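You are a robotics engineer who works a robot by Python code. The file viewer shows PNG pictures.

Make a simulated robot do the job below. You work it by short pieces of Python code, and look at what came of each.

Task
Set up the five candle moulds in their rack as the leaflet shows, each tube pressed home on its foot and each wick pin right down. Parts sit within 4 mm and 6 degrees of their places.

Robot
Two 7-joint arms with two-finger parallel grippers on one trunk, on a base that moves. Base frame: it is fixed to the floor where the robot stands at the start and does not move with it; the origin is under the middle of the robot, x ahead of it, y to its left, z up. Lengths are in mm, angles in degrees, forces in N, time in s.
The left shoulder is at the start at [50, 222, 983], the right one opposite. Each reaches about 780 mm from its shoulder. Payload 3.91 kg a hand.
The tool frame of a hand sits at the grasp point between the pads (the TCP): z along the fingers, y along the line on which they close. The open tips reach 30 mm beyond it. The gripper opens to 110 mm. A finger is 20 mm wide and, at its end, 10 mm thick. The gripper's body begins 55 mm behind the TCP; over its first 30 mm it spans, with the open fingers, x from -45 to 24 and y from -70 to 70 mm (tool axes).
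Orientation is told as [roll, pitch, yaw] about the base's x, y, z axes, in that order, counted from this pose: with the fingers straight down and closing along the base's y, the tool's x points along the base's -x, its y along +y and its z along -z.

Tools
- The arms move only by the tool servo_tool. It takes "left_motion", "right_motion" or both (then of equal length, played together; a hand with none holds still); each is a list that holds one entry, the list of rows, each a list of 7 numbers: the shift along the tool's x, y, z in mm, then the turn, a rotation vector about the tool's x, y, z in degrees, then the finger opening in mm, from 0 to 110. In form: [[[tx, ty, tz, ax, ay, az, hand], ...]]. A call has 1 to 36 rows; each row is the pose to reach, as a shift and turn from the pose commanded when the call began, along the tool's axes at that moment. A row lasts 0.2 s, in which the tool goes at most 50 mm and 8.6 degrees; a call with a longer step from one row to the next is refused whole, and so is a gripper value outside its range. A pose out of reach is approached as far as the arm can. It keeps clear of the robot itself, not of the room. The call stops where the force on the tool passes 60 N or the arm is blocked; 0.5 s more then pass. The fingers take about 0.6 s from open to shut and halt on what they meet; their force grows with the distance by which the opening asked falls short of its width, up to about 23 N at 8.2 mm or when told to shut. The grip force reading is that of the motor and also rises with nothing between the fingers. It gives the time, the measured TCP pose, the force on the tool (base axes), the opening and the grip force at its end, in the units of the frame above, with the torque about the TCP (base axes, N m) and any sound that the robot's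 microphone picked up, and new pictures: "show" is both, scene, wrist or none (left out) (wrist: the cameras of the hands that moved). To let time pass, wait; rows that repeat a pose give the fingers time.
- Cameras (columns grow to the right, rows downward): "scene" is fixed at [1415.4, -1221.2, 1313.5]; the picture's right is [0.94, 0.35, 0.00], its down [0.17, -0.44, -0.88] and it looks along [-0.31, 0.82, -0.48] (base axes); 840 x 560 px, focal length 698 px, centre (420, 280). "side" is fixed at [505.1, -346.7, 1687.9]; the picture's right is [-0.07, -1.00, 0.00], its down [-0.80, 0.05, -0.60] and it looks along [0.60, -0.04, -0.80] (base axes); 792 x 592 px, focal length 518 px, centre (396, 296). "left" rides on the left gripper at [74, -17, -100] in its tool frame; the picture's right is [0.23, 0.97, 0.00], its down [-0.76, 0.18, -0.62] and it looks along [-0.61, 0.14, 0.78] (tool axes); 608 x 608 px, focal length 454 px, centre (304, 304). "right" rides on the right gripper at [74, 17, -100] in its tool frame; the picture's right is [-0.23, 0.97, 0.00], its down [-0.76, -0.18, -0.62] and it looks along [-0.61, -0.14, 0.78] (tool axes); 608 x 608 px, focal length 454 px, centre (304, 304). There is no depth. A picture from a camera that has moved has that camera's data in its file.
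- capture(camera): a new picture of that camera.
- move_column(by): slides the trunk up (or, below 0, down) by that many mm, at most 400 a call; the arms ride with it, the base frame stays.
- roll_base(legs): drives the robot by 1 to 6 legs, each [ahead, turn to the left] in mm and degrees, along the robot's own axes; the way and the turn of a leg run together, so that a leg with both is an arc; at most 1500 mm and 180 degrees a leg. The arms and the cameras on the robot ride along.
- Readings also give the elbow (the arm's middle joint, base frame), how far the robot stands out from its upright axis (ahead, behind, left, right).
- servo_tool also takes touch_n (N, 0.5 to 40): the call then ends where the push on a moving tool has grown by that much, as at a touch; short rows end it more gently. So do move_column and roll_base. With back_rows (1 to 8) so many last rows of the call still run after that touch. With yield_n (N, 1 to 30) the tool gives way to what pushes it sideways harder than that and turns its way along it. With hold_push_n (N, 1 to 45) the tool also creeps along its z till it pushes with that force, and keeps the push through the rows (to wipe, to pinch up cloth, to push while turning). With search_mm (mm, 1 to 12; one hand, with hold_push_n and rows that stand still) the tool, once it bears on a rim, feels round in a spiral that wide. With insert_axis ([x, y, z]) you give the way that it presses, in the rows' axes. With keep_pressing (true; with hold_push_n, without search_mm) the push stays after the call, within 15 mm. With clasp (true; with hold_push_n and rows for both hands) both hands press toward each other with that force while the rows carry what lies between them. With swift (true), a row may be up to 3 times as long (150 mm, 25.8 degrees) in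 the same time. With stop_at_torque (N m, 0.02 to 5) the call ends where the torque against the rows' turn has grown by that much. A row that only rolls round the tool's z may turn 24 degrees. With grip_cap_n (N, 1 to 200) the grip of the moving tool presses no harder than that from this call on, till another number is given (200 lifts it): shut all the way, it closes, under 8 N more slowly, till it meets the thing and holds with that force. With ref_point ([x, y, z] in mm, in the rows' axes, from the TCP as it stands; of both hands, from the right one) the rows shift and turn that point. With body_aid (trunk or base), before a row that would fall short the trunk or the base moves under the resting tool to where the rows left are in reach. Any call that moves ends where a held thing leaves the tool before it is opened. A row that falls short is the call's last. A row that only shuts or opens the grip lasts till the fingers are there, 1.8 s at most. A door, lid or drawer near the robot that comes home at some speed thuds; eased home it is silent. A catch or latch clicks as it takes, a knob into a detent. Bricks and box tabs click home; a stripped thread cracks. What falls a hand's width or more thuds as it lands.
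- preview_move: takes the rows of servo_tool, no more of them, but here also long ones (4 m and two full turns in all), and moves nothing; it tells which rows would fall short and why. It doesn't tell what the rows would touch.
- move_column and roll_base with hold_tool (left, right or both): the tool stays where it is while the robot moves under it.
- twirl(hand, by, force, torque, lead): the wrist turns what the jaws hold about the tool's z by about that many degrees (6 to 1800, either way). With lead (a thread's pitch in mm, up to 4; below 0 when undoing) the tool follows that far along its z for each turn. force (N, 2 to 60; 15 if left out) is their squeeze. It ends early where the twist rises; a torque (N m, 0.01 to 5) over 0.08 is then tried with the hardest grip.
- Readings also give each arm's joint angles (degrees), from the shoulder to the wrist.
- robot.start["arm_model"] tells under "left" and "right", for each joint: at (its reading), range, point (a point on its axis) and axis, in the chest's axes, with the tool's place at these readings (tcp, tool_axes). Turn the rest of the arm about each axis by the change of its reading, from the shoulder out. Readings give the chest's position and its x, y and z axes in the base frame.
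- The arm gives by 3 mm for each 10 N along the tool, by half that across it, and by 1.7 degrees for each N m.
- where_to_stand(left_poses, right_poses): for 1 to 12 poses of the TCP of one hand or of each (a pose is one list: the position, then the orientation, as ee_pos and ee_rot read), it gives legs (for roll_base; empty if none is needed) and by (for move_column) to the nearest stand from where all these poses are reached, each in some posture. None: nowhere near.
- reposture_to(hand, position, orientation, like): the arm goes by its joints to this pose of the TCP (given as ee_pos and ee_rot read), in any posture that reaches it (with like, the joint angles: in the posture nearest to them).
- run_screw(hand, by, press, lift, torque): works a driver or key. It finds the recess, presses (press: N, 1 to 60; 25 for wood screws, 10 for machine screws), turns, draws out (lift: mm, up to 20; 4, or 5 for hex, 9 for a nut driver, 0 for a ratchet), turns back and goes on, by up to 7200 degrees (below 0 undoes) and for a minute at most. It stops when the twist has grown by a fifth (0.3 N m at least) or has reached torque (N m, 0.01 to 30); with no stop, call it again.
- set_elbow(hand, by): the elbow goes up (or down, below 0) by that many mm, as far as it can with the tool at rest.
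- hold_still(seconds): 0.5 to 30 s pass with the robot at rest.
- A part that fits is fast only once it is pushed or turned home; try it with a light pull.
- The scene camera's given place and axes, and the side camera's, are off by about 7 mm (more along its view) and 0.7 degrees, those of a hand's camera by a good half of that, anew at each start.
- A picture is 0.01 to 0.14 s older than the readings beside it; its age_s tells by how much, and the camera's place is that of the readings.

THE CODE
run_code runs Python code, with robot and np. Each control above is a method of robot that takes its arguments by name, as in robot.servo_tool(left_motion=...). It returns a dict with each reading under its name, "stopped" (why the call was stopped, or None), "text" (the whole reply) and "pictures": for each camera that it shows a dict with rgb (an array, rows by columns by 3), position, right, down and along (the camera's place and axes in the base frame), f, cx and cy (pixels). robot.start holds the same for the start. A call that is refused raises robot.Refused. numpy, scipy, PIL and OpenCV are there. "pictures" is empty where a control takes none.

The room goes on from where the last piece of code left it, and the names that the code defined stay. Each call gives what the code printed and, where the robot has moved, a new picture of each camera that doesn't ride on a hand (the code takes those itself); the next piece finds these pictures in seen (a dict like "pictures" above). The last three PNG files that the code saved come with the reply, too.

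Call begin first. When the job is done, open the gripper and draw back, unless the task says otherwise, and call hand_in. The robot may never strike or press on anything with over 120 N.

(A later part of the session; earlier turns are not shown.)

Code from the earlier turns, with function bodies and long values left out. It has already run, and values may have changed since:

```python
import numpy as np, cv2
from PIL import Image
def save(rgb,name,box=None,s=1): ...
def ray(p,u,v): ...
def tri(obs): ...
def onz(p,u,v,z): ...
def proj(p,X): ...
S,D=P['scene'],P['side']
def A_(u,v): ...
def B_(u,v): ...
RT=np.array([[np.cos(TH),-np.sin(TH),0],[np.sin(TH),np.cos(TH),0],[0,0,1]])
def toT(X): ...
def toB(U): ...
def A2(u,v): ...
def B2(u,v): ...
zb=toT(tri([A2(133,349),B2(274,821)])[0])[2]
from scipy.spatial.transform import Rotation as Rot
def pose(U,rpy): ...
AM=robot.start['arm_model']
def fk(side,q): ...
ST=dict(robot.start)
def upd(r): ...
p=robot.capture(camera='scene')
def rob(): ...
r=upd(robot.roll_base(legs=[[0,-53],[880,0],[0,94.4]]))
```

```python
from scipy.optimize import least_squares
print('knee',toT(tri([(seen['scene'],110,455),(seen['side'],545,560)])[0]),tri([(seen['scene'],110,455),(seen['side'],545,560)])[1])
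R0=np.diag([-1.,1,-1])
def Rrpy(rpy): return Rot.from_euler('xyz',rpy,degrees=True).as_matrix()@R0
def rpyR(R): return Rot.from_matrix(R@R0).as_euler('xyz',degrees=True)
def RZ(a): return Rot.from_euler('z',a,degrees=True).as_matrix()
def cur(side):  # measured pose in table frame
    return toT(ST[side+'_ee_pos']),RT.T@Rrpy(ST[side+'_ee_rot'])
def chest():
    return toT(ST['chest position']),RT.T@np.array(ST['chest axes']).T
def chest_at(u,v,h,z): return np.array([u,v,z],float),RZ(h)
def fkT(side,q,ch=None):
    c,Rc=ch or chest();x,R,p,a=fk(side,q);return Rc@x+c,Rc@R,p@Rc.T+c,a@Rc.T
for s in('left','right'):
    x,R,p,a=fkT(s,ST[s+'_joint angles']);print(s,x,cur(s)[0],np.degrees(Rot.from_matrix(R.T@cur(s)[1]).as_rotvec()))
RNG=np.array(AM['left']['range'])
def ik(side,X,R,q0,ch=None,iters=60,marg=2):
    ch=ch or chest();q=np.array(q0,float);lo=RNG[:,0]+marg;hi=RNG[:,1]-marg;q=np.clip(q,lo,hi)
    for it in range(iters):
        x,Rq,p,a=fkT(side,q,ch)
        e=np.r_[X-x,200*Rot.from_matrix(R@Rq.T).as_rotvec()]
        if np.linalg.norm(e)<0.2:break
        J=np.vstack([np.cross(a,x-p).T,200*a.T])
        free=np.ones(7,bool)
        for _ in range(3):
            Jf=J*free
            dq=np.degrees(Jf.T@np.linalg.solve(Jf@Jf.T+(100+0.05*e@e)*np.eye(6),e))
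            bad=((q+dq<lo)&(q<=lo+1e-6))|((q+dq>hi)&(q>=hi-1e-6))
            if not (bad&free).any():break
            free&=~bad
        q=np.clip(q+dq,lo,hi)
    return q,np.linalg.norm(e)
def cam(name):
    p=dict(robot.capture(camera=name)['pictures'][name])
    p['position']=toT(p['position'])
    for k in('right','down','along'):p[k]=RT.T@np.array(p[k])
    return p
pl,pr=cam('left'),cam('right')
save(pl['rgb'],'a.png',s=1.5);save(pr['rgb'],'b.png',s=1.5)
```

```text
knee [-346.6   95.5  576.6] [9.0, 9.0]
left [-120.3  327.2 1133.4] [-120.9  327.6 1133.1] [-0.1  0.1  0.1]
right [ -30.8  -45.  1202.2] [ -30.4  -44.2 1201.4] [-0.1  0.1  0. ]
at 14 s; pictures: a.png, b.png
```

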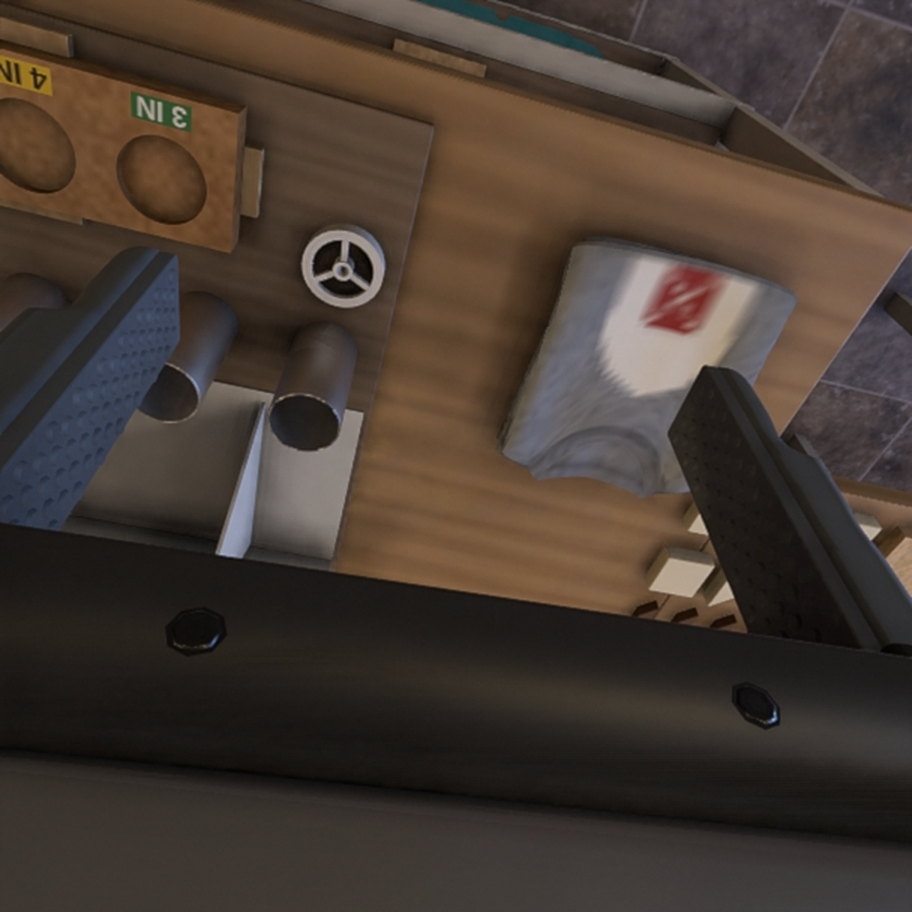

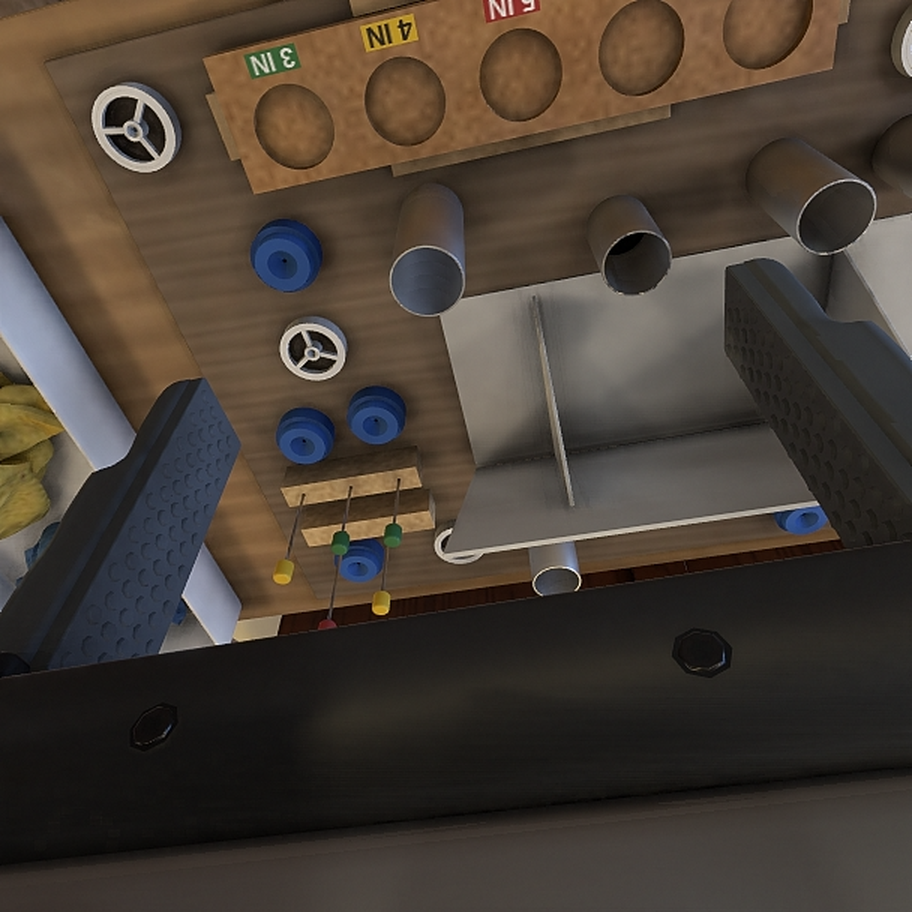

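```python
print('hub',[onz(S,58,419,z) for z in (90,100,110)],'contact',onz(S,72,450,0),'left wheel',onz(S,166,376,0))
rng=np.random.default_rng(0)
def toolR(yaw,tilt=0,taz=0):
    # fingers down with given yaw, then fingers tilted by 'tilt' toward azimuth taz (table frame)
    ax=np.array([np.sin(np.radians(taz)),-np.cos(np.radians(taz)),0])
    return Rot.from_rotvec(ax*np.radians(tilt)).as_matrix()@RZ(yaw)@R0
print(toolR(0,30,0)[:,2])
def iks(side,X,R,ch,n=25):
    out=[]
    for i in range(n):
        q0=RNG[:,0]+(RNG[:,1]-RNG[:,0])*rng.uniform(.1,.9,7)
        q,e=ik(side,np.array(X,float),R,q0,ch)
        if e<1: out.append(q)
    return out
for h in (50,75):
  ch=chest_at(-400,167,h,1230)
  for yaw in(180,):
    for q in iks('right',(326,115,1130),toolR(yaw),ch):
        print(h,yaw,q,fkT('right',q,ch)[2][3])
```

```text
hub [array([ -19.2, -187.5,   90. ]), array([  -7.5, -196. ,  100. ]), array([   4.2, -204.4,  110. ])] contact [  12.5 -198.5    0. ] left wheel [ 31.1 170.4   0. ]
[ 0.5  0.  -0.9]
50 180 [-41.3 117.2  26.9  56.9 -63.5  86.9  31.8] [  71.8  -21.6 1326.6]
50 180 [  76.9   67.6  -46.2   57.  -112.8  113.    32.7] [  90.3  -14.2 1214.7]
50 180 [101.6  15.5  87.2  56.9  80.4  95.8 -23.2] [  55.3  209.8 1287.7]
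50 180 [  76.7   67.7  -46.    57.    67.1 -113.  -147.3] [  90.2  -14.3 1214.5]
50 180 [115.7  17.5 109.2  56.9  54.5  82.8 -17.8] [  47.7  187.5 1344.8]
50 180 [-40.2 118.4  23.5  57.  -61.2  85.8  31.2] [  70.6  -19.3 1331.7]
50 180 [-40.6 117.9  24.8  57.  -62.1  86.2  31.5] [  71.1  -20.2 1329.7]
50 180 [ 96.5  16.1  79.2  56.9  89.7 100.9 -23.7] [  59.   210.3 1265.3]
50 180 [107.9  15.7  96.8  56.9  69.2  89.8 -21.6] [  51.4  203.7 1313.9]
50 180 [ -39.9  118.6   22.7   57.   119.4  -85.5 -148.9] [  70.4  -18.8 1332.7]
50 180 [ 115.6   70.8 -109.    56.9  -86.    98.9   35.1] [  81.9  -32.  1274.2]
50 180 [ 87.8  18.8  65.3  56.9 106.4 109.9 -22.4] [  66.4  201.2 1227.6]
50 180 [ 99.8  15.7  84.4  56.9  83.6  97.6 -23.5] [  56.5  210.5 1279.8]
50 180 [  90.2   17.8   69.3   57.1  -78.5 -107.3  156.9] [  64.1  205.3 1237.9]
50 180 [ -41.9  116.8   28.3   57.   115.5  -87.4 -147.9] [  72.2  -22.7 1324.4]
50 180 [  89.2   18.2   67.6   57.   -76.5 -108.4  157.2] [  65.1  203.8 1233.6]
50 180 [  90.6   17.6   70.    57.   -79.4 -106.9  156.8] [  63.8  205.8 1239.9]
75 180 [106.   44.8  77.1  67.9  80.   95.5 -39.5] [  92.4  281.8 1288.8]
75 180 [  82.4   49.8   68.9   67.9  -74.4 -112.7  141.4] [ 104.7  267.1 1213.7]
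75 180 [ -24.9  136.6  -81.4   67.9 -159.5  -67.6  163.4] [  61.9  186.1 1412.5]
75 180 [104.3  45.1  76.4  67.9 -98.1 -96.8 140.3] [  93.5  282.2 1283. ]
75 180 [  92.3   47.5   72.    67.9  -85.2 -105.7  140. ] [ 100.2  278.1 1243.7]
75 180 [  83.3   49.5   69.1   67.9  -75.4 -112.1  141.2] [ 104.3  268.4 1216.3]
75 180 [ -2.2 132.8 -72.5  67.8 -11.6  66.3   1.7] [  54.5  110.9 1417.9]
75 180 [114.6  43.6  80.7  67.9  70.7  89.3 -37.8] [  86.9  276.8 1317.1]
75 180 [-35.  137.4 -85.8  67.9  34.2  71.1 -23.8] [  67.2  216.8 1397.7]
75 180 [ 86.3  48.9  70.   67.9 101.4 110.  -39.3] [ 103.1  272.1 1225. ]
75 180 [ 66.5 115.6 -65.1  67.9 -82.   96.9  29.9] [  68.5  -10.1 1282.6]
75 180 [ 63.6 116.2 -64.6  67.9 -80.   95.5  29.7] [  67.4   -9.5 1289.1]
75 180 [112.8  43.8  79.9  67.9  72.7  90.6 -38.3] [  88.1  278.4 1311. ]
75 180 [  84.   112.6  -69.3   67.8   86.4 -104.9 -149.8] [  75.1   -7.8 1247.2]
75 180 [-47.1 137.6 -91.3  67.9  49.6  77.3 -30.9] [  74.7  247.8 1370.8]
75 180 [131.1  42.4  87.9  67.9  51.8  78.3 -31.8] [  75.8  251.7 1366.2]
75 180 [ -30.7  137.1  -84.    67.9 -151.5  -69.4  159.1] [  64.8  204.3 1404.8]
75 180 [ 87.3 112.1 -70.3  67.9 -95.7 106.3  30.1] [  76.3   -6.5 1241.1]
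at 14 s; pictures: none, as the robot has not moved
```

```python
GRIP={'left':110.,'right':110.}
def mkrows(side,wps,step=30,astep=6,start=None):
    # wps: list of (X,R,grip) in table frame; rows relative to the measured pose
    X0,Ra=start or cur(side);rows=[];Xp,Rp=X0,Ra
    for w in wps:
        X,R,g=w[:3];st=w[3] if len(w)>3 else step
        X=np.array(X,float);rv=Rot.from_matrix(Rp.T@R).as_rotvec()
        n=max(1,int(np.ceil(max(np.linalg.norm(X-Xp)/st,np.degrees(np.linalg.norm(rv))/astep))))
        for i in range(1,n+1):
            Xi=Xp+(X-Xp)*i/n;Ri=Rp@Rot.from_rotvec(rv*i/n).as_matrix()
            rows.append([*map(float,Ra.T@(Xi-X0)),*map(float,np.degrees(Rot.from_matrix(Ra.T@Ri).as_rotvec())),float(g)])
        Xp,Rp=X,R
    return rows
def brief(side):
    X,R=cur(side)
    return f"{side} X{X} z{R[:,2]*100} yaw{rpyR(R)[2]:.1f} F{RT.T@np.array(ST[side+'_ft_force'])} w{ST[side+'_width']} g{ST[side+'_finger_force']} q{np.round(ST[side+'_joint angles'])} chz{ST['chest position'][2]}"
def servo(side,rows,**kw):
    r=upd(robot.servo_tool(**{side+'_motion':[rows]},**kw));GRIP[side]=rows[-1][6]
    ex=[k for k in r if k not in robot.start]
    if r['stopped'] or ex: print('  !!',r['stopped'],{k:r[k] for k in ex})
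    return r
def move(side,X,R=None,g=None,step=30,astep=6,quiet=False,**kw):
    if R is None:R=cur(side)[1]
    if g is None:g=GRIP[side]
    while True:
        rows=mkrows(side,[(X,R,g)],step,astep)
        r=servo(side,rows[:36],**kw)
        if len(rows)<=36 or r['stopped']:break
    if not quiet:print(brief(side))
    return r
def preview(side,wps):
    rows=mkrows(side,wps,step=1e4,astep=90)
    return robot.preview_move(**{side+'_motion':[rows]})['text']
r=upd(robot.roll_base(legs=[[80,0],[0,53]]));print(rob(),r['stopped']);print(brief('right'))
print(preview('right',[((326,115,1150),toolR(180),110)]))
```

```text
[-409.   164.2   54.6] None
right X[  33.4  407.  1202.3] z[   0.    0. -100.] yaw54.5 F[-0.5  0.5  0.3] w109.9 g0.1 q[ 109.   42.  -77.   87.  -76.  115. -130.] chz1183.8
right hand would fall short: row 1, 2 (row 1: joint 6, 7 at its end (1 is at the shoulder); short by 110.0 mm and 33.0 degrees; another posture of the arm reaches the last pose; with body_aid the robot looks for a place from which the rows are in reach)
at 18 s; pictures: scene, side
```

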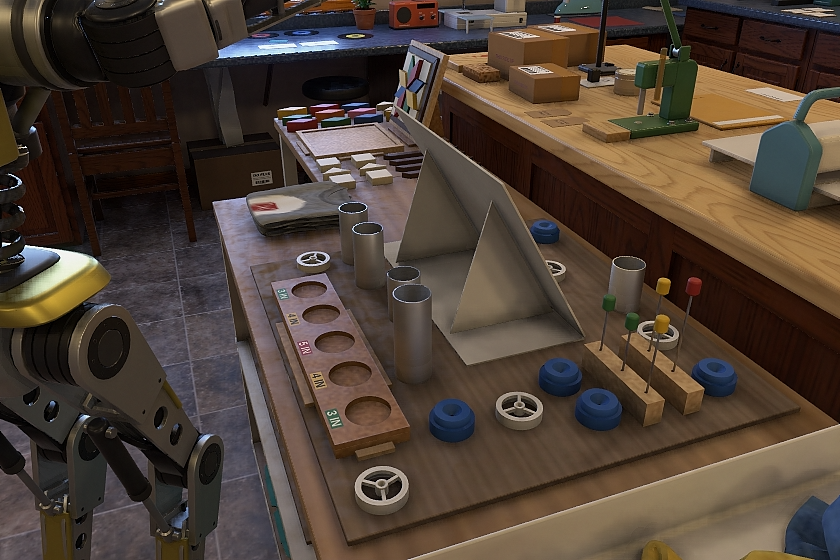

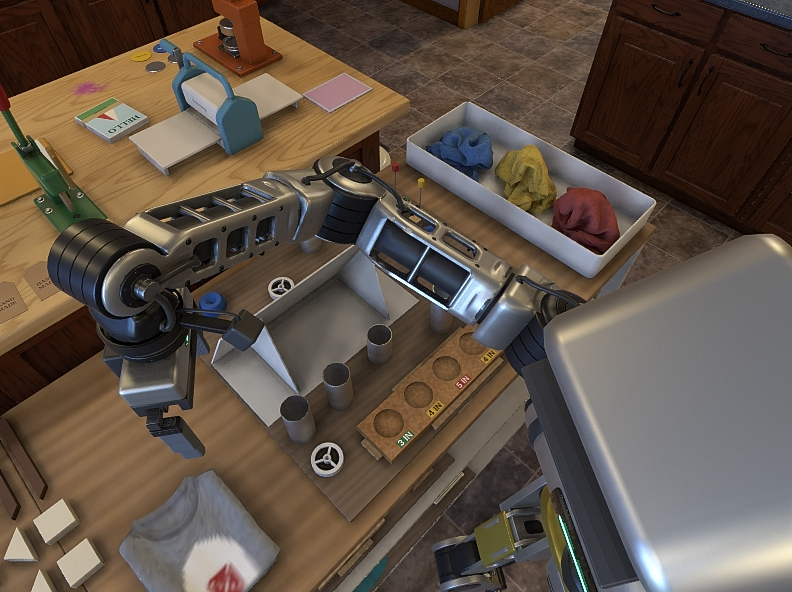

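```python
upd(robot.move_column(by=40))
wps=[((150,280,1210),toolR(-20),110),((250,180,1180),toolR(-100),110),((326,115,1150),toolR(-180),110)]
t=preview('right',wps);print(t)
if 'short' not in t:
    for w in wps: move('right',*w,astep=8)
    p=cam('right');save(p['rgb'],'a.png',s=1.7);L=[p]
```

```text
right hand would fall short: row 3 (row 3: joint 7 at its end (1 is at the shoulder); short by 54.0 mm and 144.0 degrees; another posture of the arm reaches the last pose; with body_aid the robot looks for a place from which the rows are in reach)
at 19 s; pictures: scene, side
```

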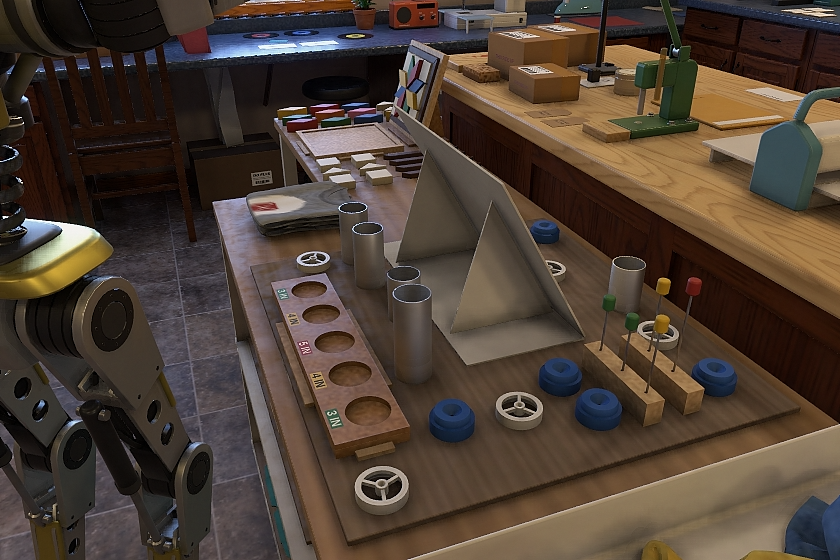

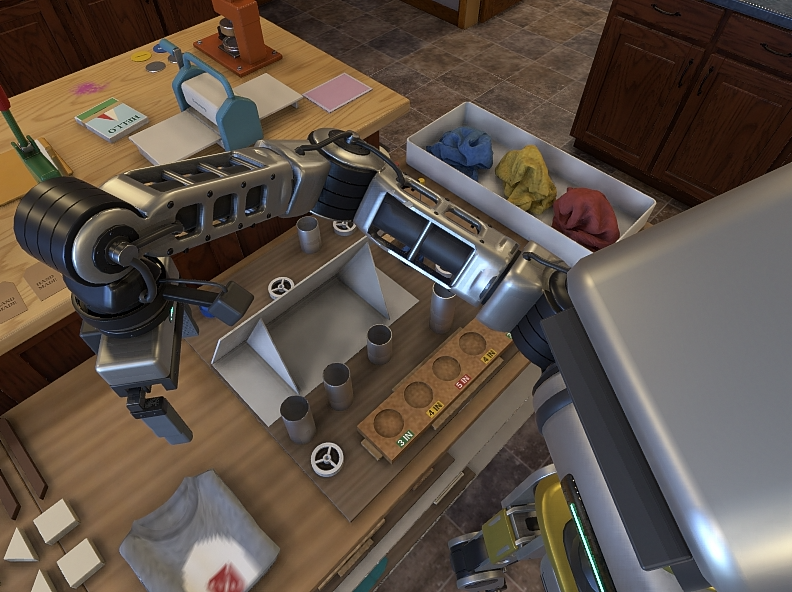

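```python
for w in wps:
    t=preview('right',[w]);print(t)
    if 'short' in t:break
    move('right',*w,astep=8)
p=cam('right');save(p['rgb'],'a.png',s=1.7);L=[p]
```

```text
every row is in reach
  !! None {"right joints allow a turn about the tool's z of": [250.0, -90.0]}
right X[ 149.3  277.8 1209.4] z[   0.2   -0.1 -100. ] yaw-19.9 F[ 0.3 -1.3 -0.3] w109.9 g0.1 q[ 124.   67. -101.   91.  -76.  110.  -80.] chz1223.7
every row is in reach
  !! None {"right joints allow a turn about the tool's z of": [190.0, -140.0]}
right X[ 250.8  178.9 1179.9] z[  -0.3    0.4 -100. ] yaw-100.4 F[-0.2  0.1  0.7] w109.9 g0.1 q[ 125.   77. -105.   77.  -87.  111.  -26.] chz1222.3
every row is in reach
  !! None {"right joints allow a turn about the tool's z of": [140.0, -200.0]}
right X[ 326.3  116.2 1150.7] z[  -0.7   -0.4 -100. ] yaw-179.7 F[-0.8 -0.4 -0.2] w109.9 g0.0 q[ 119.   75. -104.   54.  -92.  105.   32.] chz1226.4
at 26 s; pictures: scene, side, a.png
```

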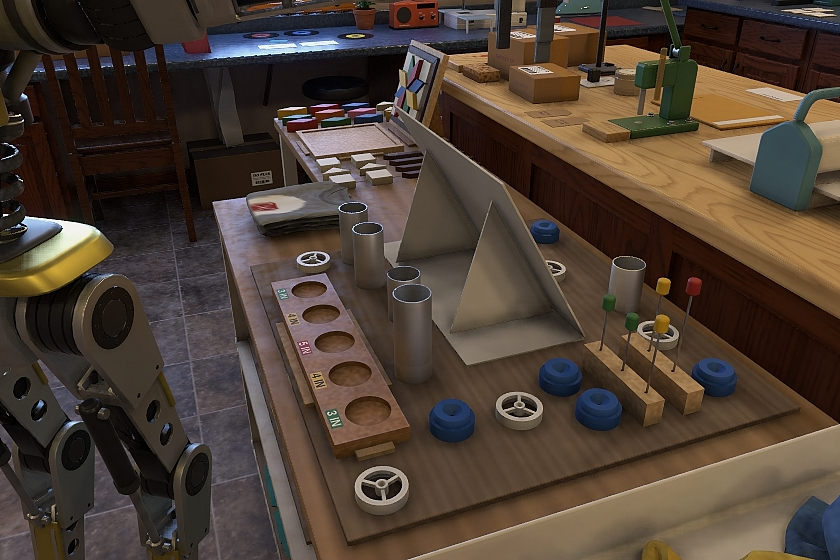

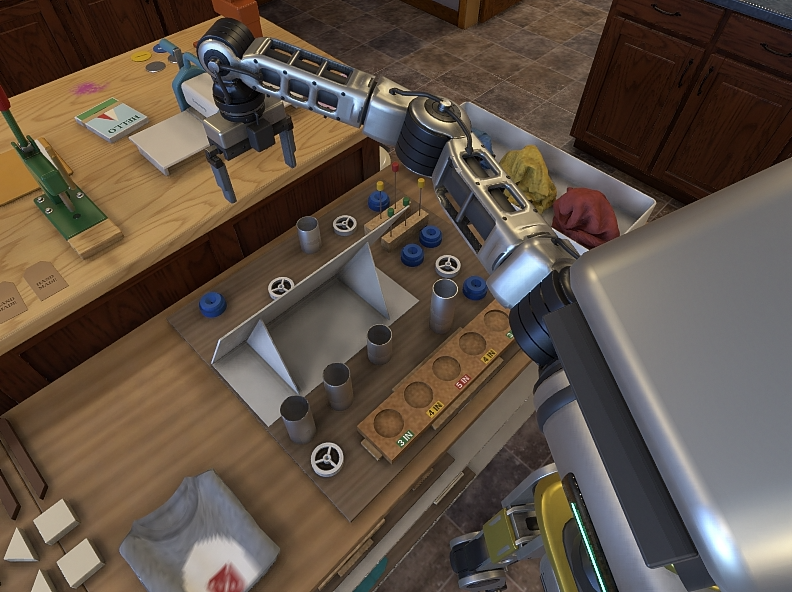

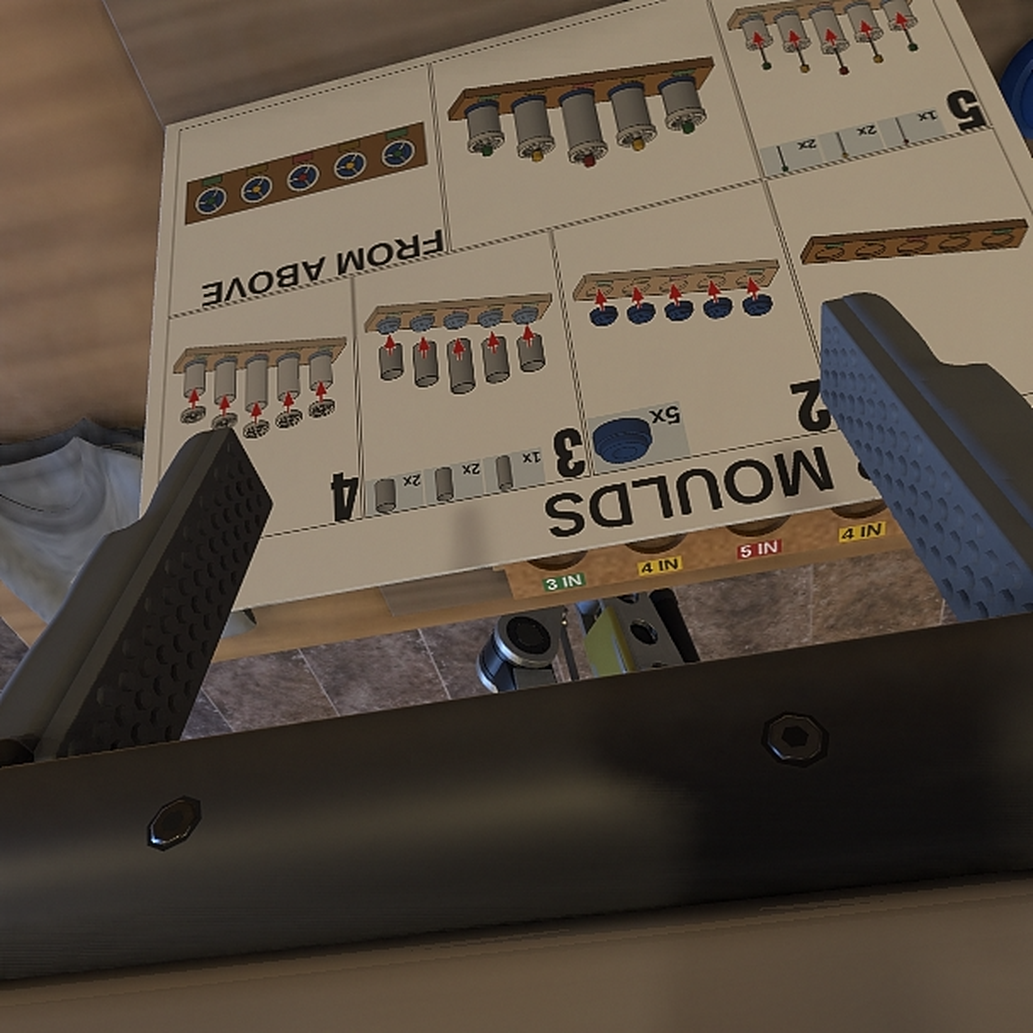

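```python
def servo(side,rows,**kw):
    r=upd(robot.servo_tool(**{side+'_motion':[rows]},**kw));GRIP[side]=rows[-1][6]
    ex=[k for k in r if k not in robot.start and 'joints allow' not in k]
    if r['stopped'] or ex: print('  !!',r['stopped'],{k:r[k] for k in ex})
    return r
def rect(p,o,ex,ey,W,H,s):
    xs,ys=np.meshgrid(np.arange(int(W*s))/s,np.arange(int(H*s))/s)
    X=np.array(o,float)+xs[...,None]*np.array(ex)+ys[...,None]*np.array(ey)
    uv=proj(p,X).astype(np.float32)-0.5
    return cv2.remap(np.asarray(p['rgb']),uv[...,0],uv[...,1],cv2.INTER_CUBIC)
eo=np.array([203,-105,1010.]);ey=np.array([157,0,-268.]);ey/=np.linalg.norm(ey)
move('right',(350,60,1130),toolR(-170,8,0));p=cam('right');L.append(p)
save(rect(p,eo,(0,1,0),ey,440,320,3),'a.png')
save(rect(L[0],eo,(0,1,0),ey,440,320,3),'b.png')
save(p['rgb'],'c.png',s=1.5)
```

```text
right X[ 349.3   60.2 1131.1] z[ 14.9   0.5 -98.9] yaw-170.0 F[ 0.1 -0.5  0.8] w109.9 g0.0 q[ 119.   84. -103.   59. -100.   98.   18.] chz1226.4
at 27 s; pictures: scene, side, a.png, b.png, c.png
```

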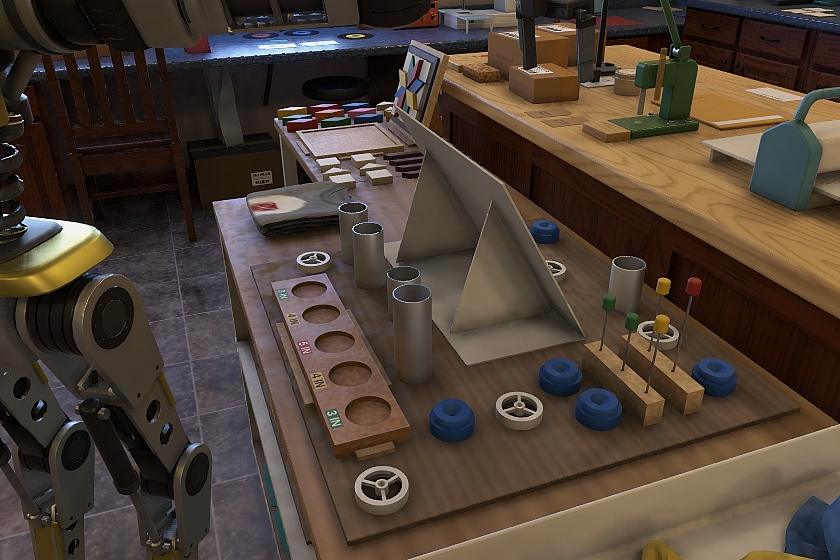

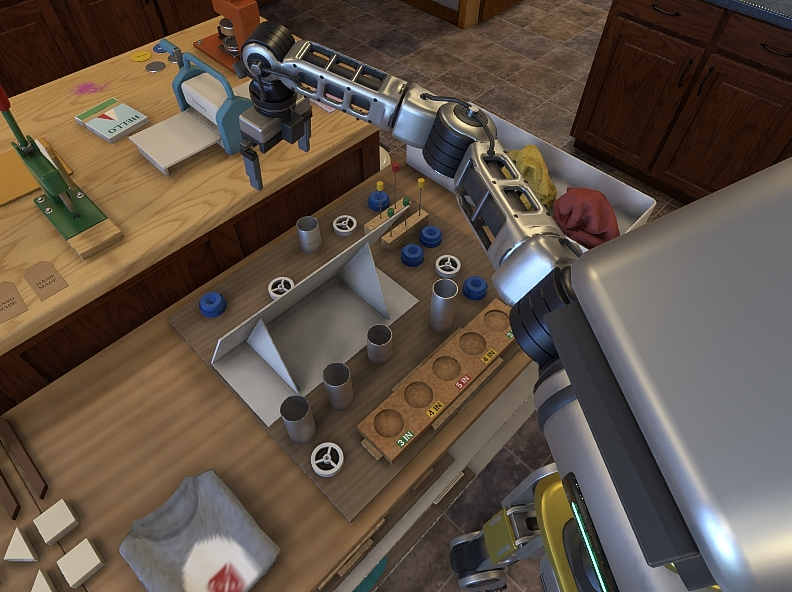

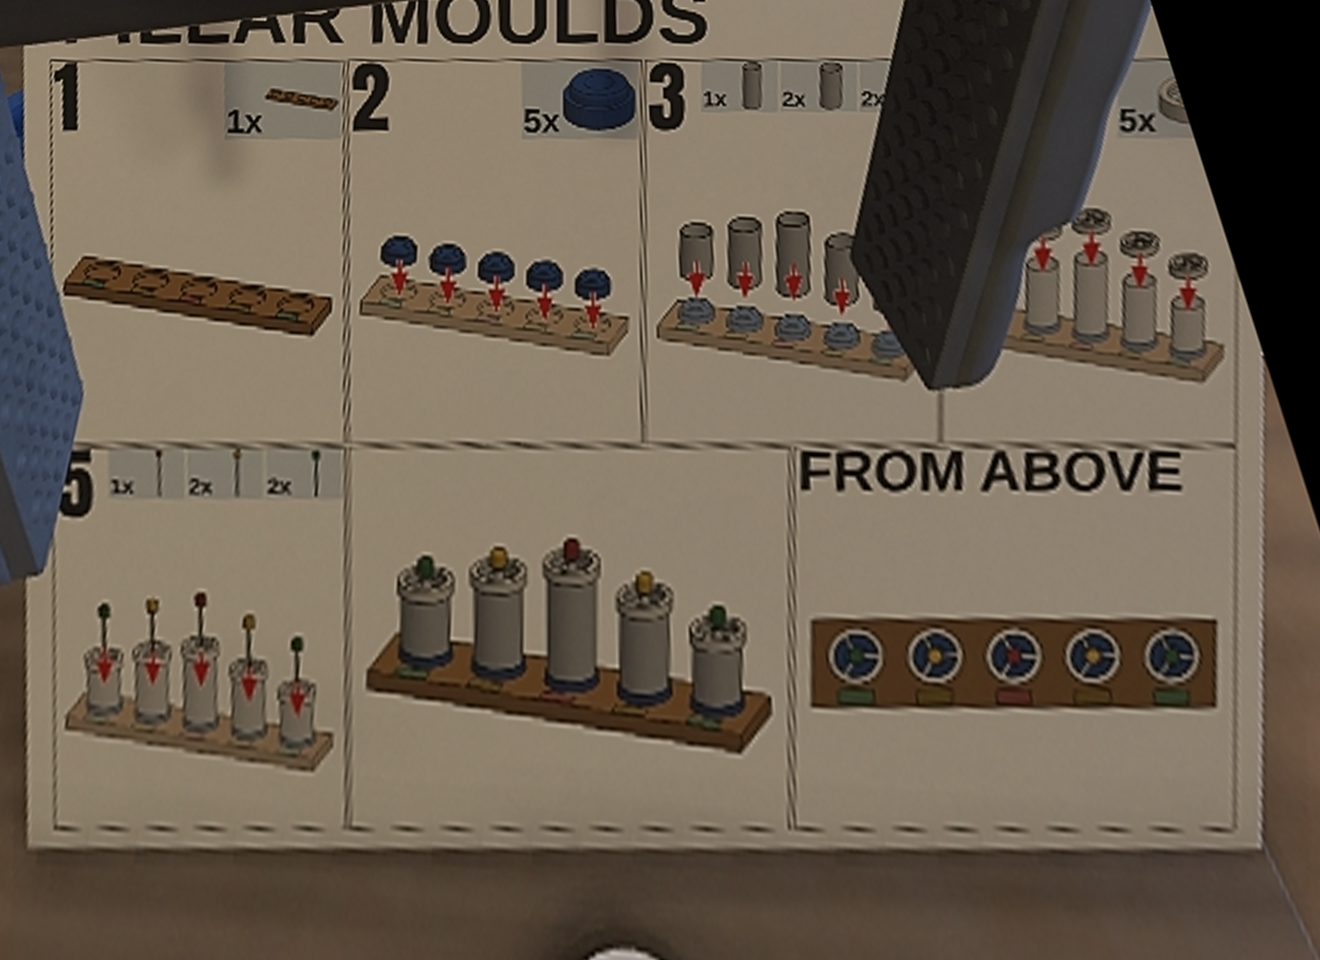

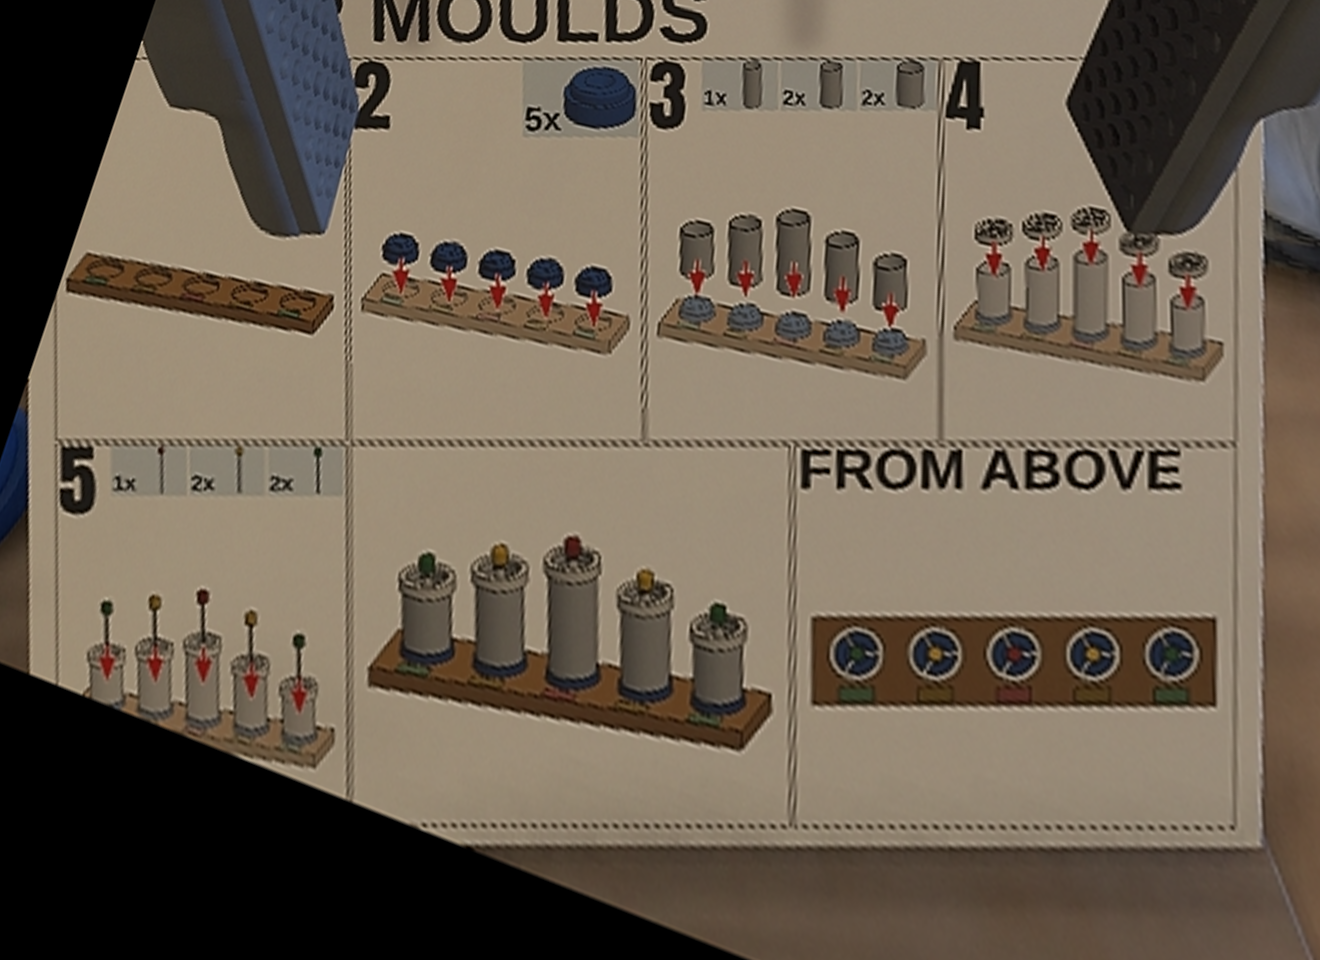

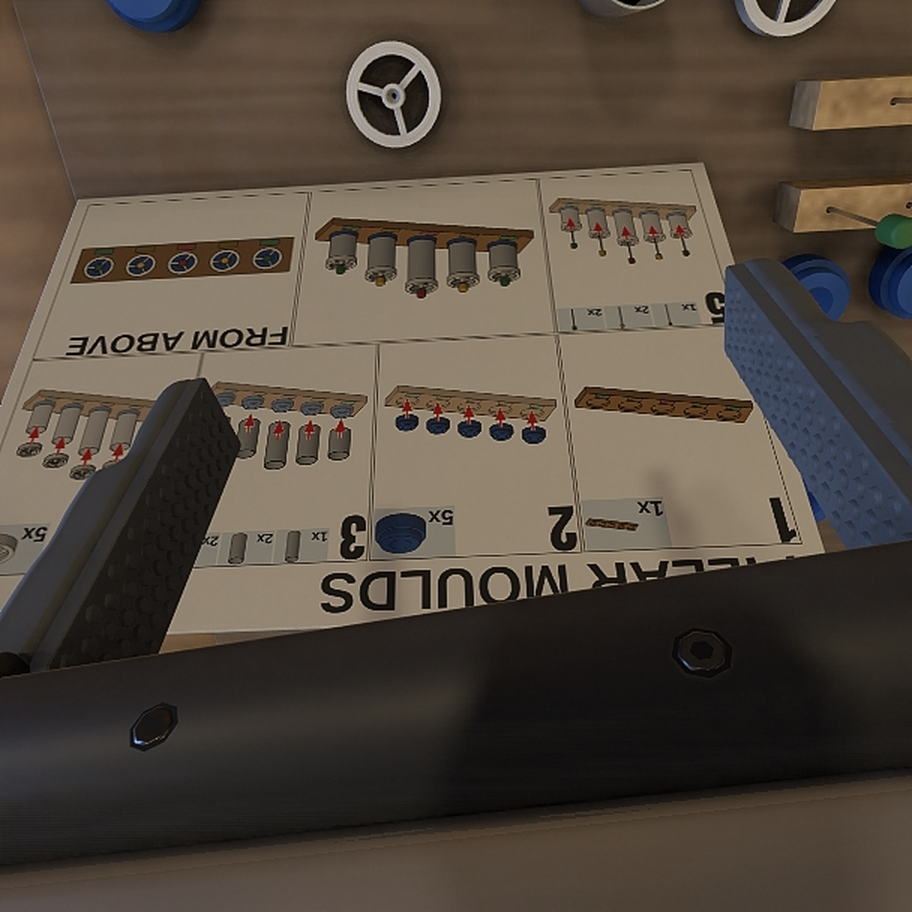

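```python
w=((365,225,1065),toolR(-170,8,0),110)
t=preview('right',[w]);print(t)
move('right',*w);p=cam('right');L.append(p)
save(rect(p,eo+np.array([0,260,0])+ey*180,(0,1,0),ey,160,75,8),'a.png')
save(rect(p,eo+np.array([0,210,0]),(0,1,0),ey,220,150,6),'b.png')
save(p['rgb'],'c.png',s=1.5)
```

```text
every row is in reach
right X[ 365.1  224.7 1063.1] z[ 13.8  -0.3 -99. ] yaw-169.8 F[-0.6 -0.7  0.8] w109.9 g0.1 q[ 105.   59. -114.   43.  -82.   82.   27.] chz1220.0
at 29 s; pictures: scene, side, a.png, b.png, c.png
```

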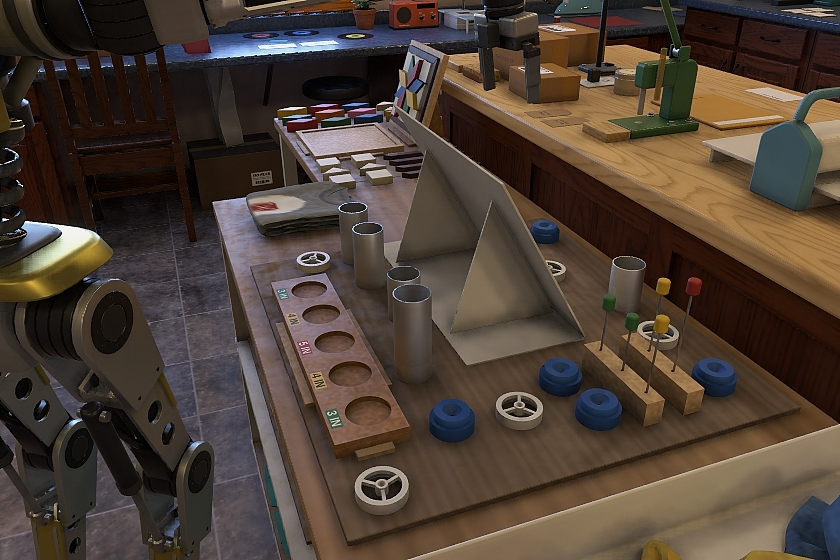

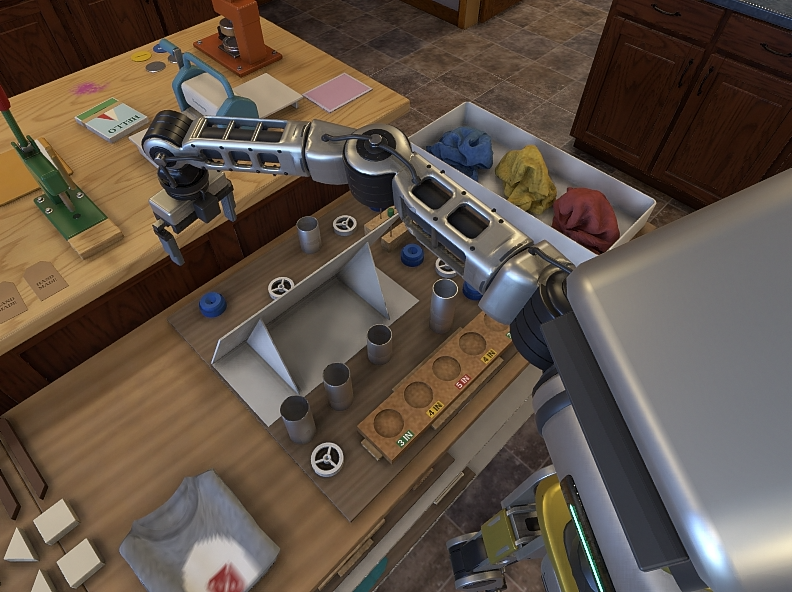

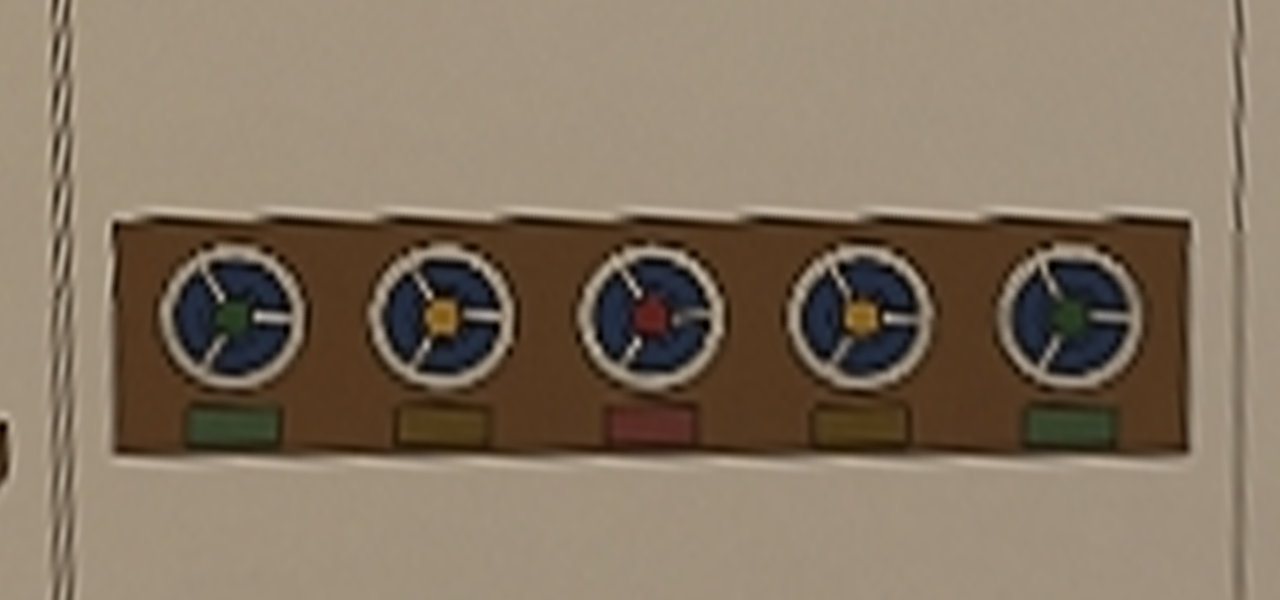

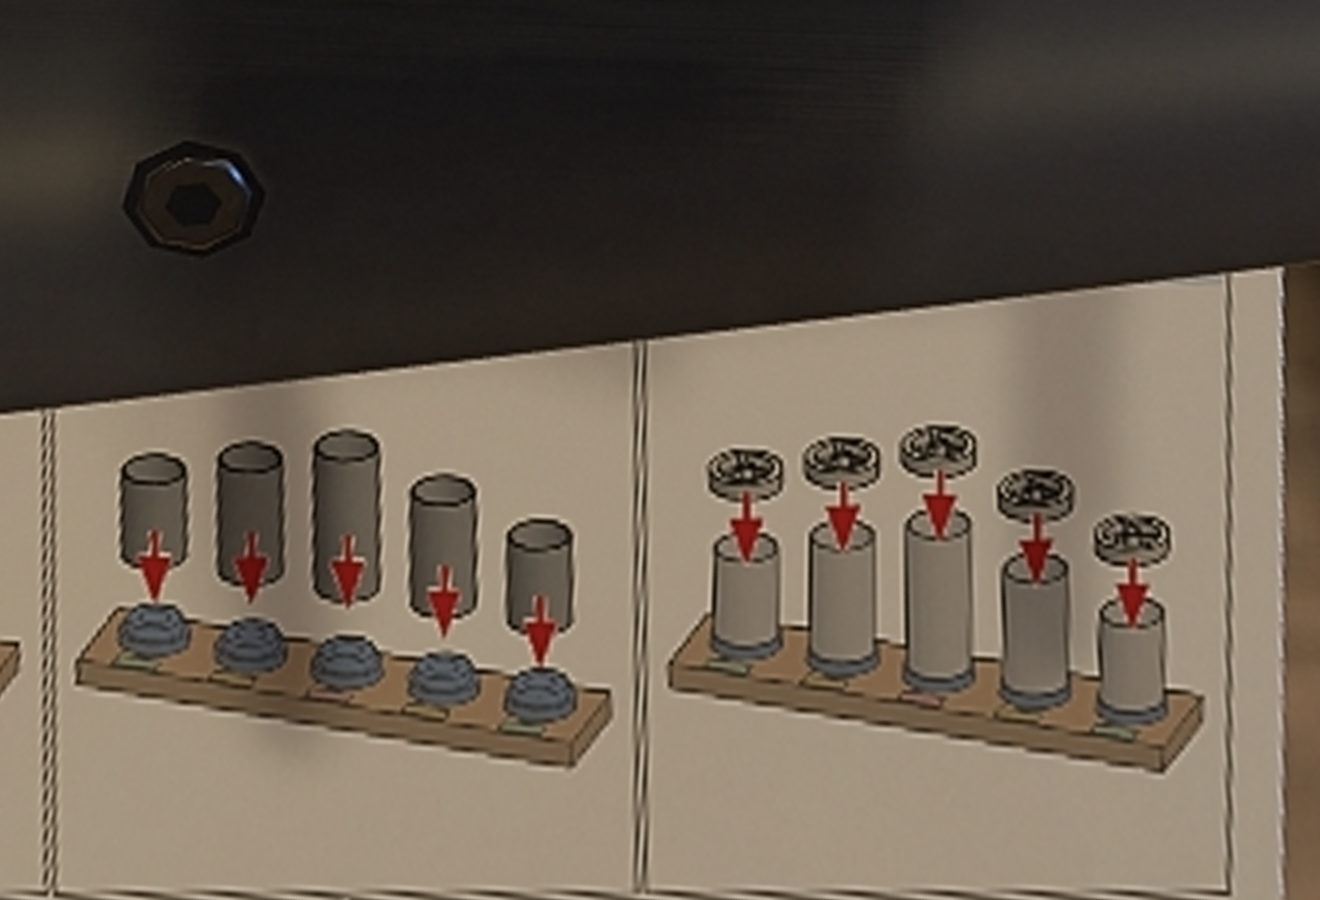

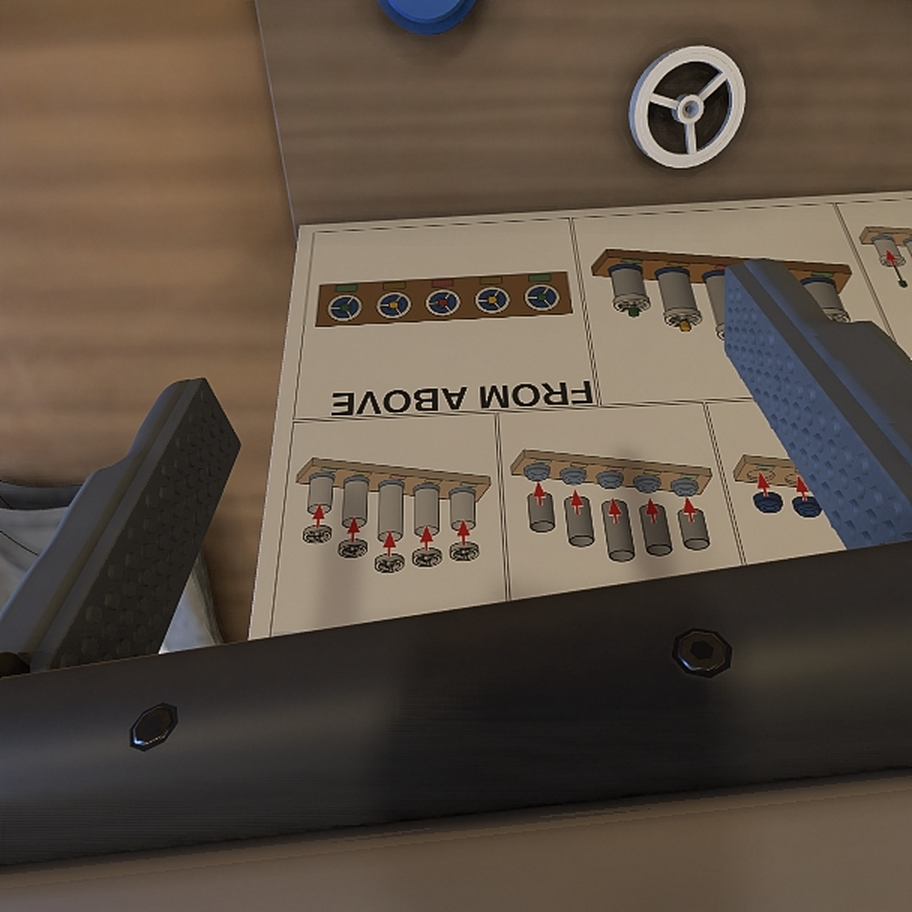

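```python
def shot(side):
    p=cam(side);p['tool']=cur(side);p['side']=side;p['w']=ST[side+'_width'];p['rob']=rob();return p
def go(side,X,R=None,g=None,**kw):
    if R is None:R=cur(side)[1]
    if g is None:g=GRIP[side]
    t=preview(side,[(X,R,g)])
    if 'short' in t: print('NOT MOVED',t);return False
    r=move(side,X,R,g,**kw);return not r['stopped']
def mosaic(ims,name,cols=3,s=0.75):
    ims=[cv2.resize(np.asarray(i),None,fx=s,fy=s,interpolation=cv2.INTER_AREA if s<1 else cv2.INTER_CUBIC) for i in ims]
    while len(ims)%cols: ims.append(np.zeros_like(ims[0]))
    Image.fromarray(np.vstack([np.hstack(ims[i:i+cols]) for i in range(0,len(ims),cols)])).save(name)
SV=[]
for w in [((430,180,1100),toolR(-170,25,0)),((420,0,1100),toolR(-170,25,-10)),((370,-170,1090),toolR(-170,25,-25)),((330,-200,1090),toolR(-100,15,-25)),((230,-200,1090),toolR(-30,0,0)),((100,-200,1060),toolR(-120,0,0))]:
    if go('right',*w,astep=8,step=45): SV.append(shot('right'))
mosaic([p['rgb'] for p in SV],'a.png')
```

```text
right X[ 430.3  178.8 1101.9] z[ 42.   -0.  -90.8] yaw-169.0 F[ 0.3 -0.1  0. ] w109.9 g0.1 q[ 110.   63. -115.   42.  -92.   70.   23.] chz1220.0
right X[ 420.8    2.8 1096.8] z[ 41.4  -7.  -90.8] yaw-168.2 F[-0.6 -0.5 -0.4] w109.9 g0.1 q[ 119.   85. -112.   50. -105.   76.   10.] chz1220.0
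right X[ 367.6 -170.9 1091.3] z[ 39.  -18.  -90.3] yaw-167.4 F[ 0.2  0.2 -0.5] w109.9 g0.1 q[ 133.  105. -101.   54. -128.   85.  -10.] chz1224.1
right X[ 332.1 -200.3 1092.1] z[ 23.1 -11.4 -96.6] yaw-100.2 F[-0.5 -0.3  0.3] w109.9 g0.2 q[ 126.  105.  -91.   48. -125.   94.  -88.] chz1230.9
right X[ 229.  -199.9 1089.4] z[  -0.2    0.1 -100. ] yaw-30.0 F[-0.4 -0.   0.1] w109.9 g0.2 q[  99.  119.  -80.   66. -102.  105. -150.] chz1226.0
right X[  99.1 -200.9 1058.3] z[   0.5   -0.1 -100. ] yaw-120.5 F[ 0.2  0.2 -0.1] w109.9 g0.0 q[ 93. 146. -85. 100. -91.  96. -52.] chz1225.8
at 40 s; pictures: scene, side, a.png
```

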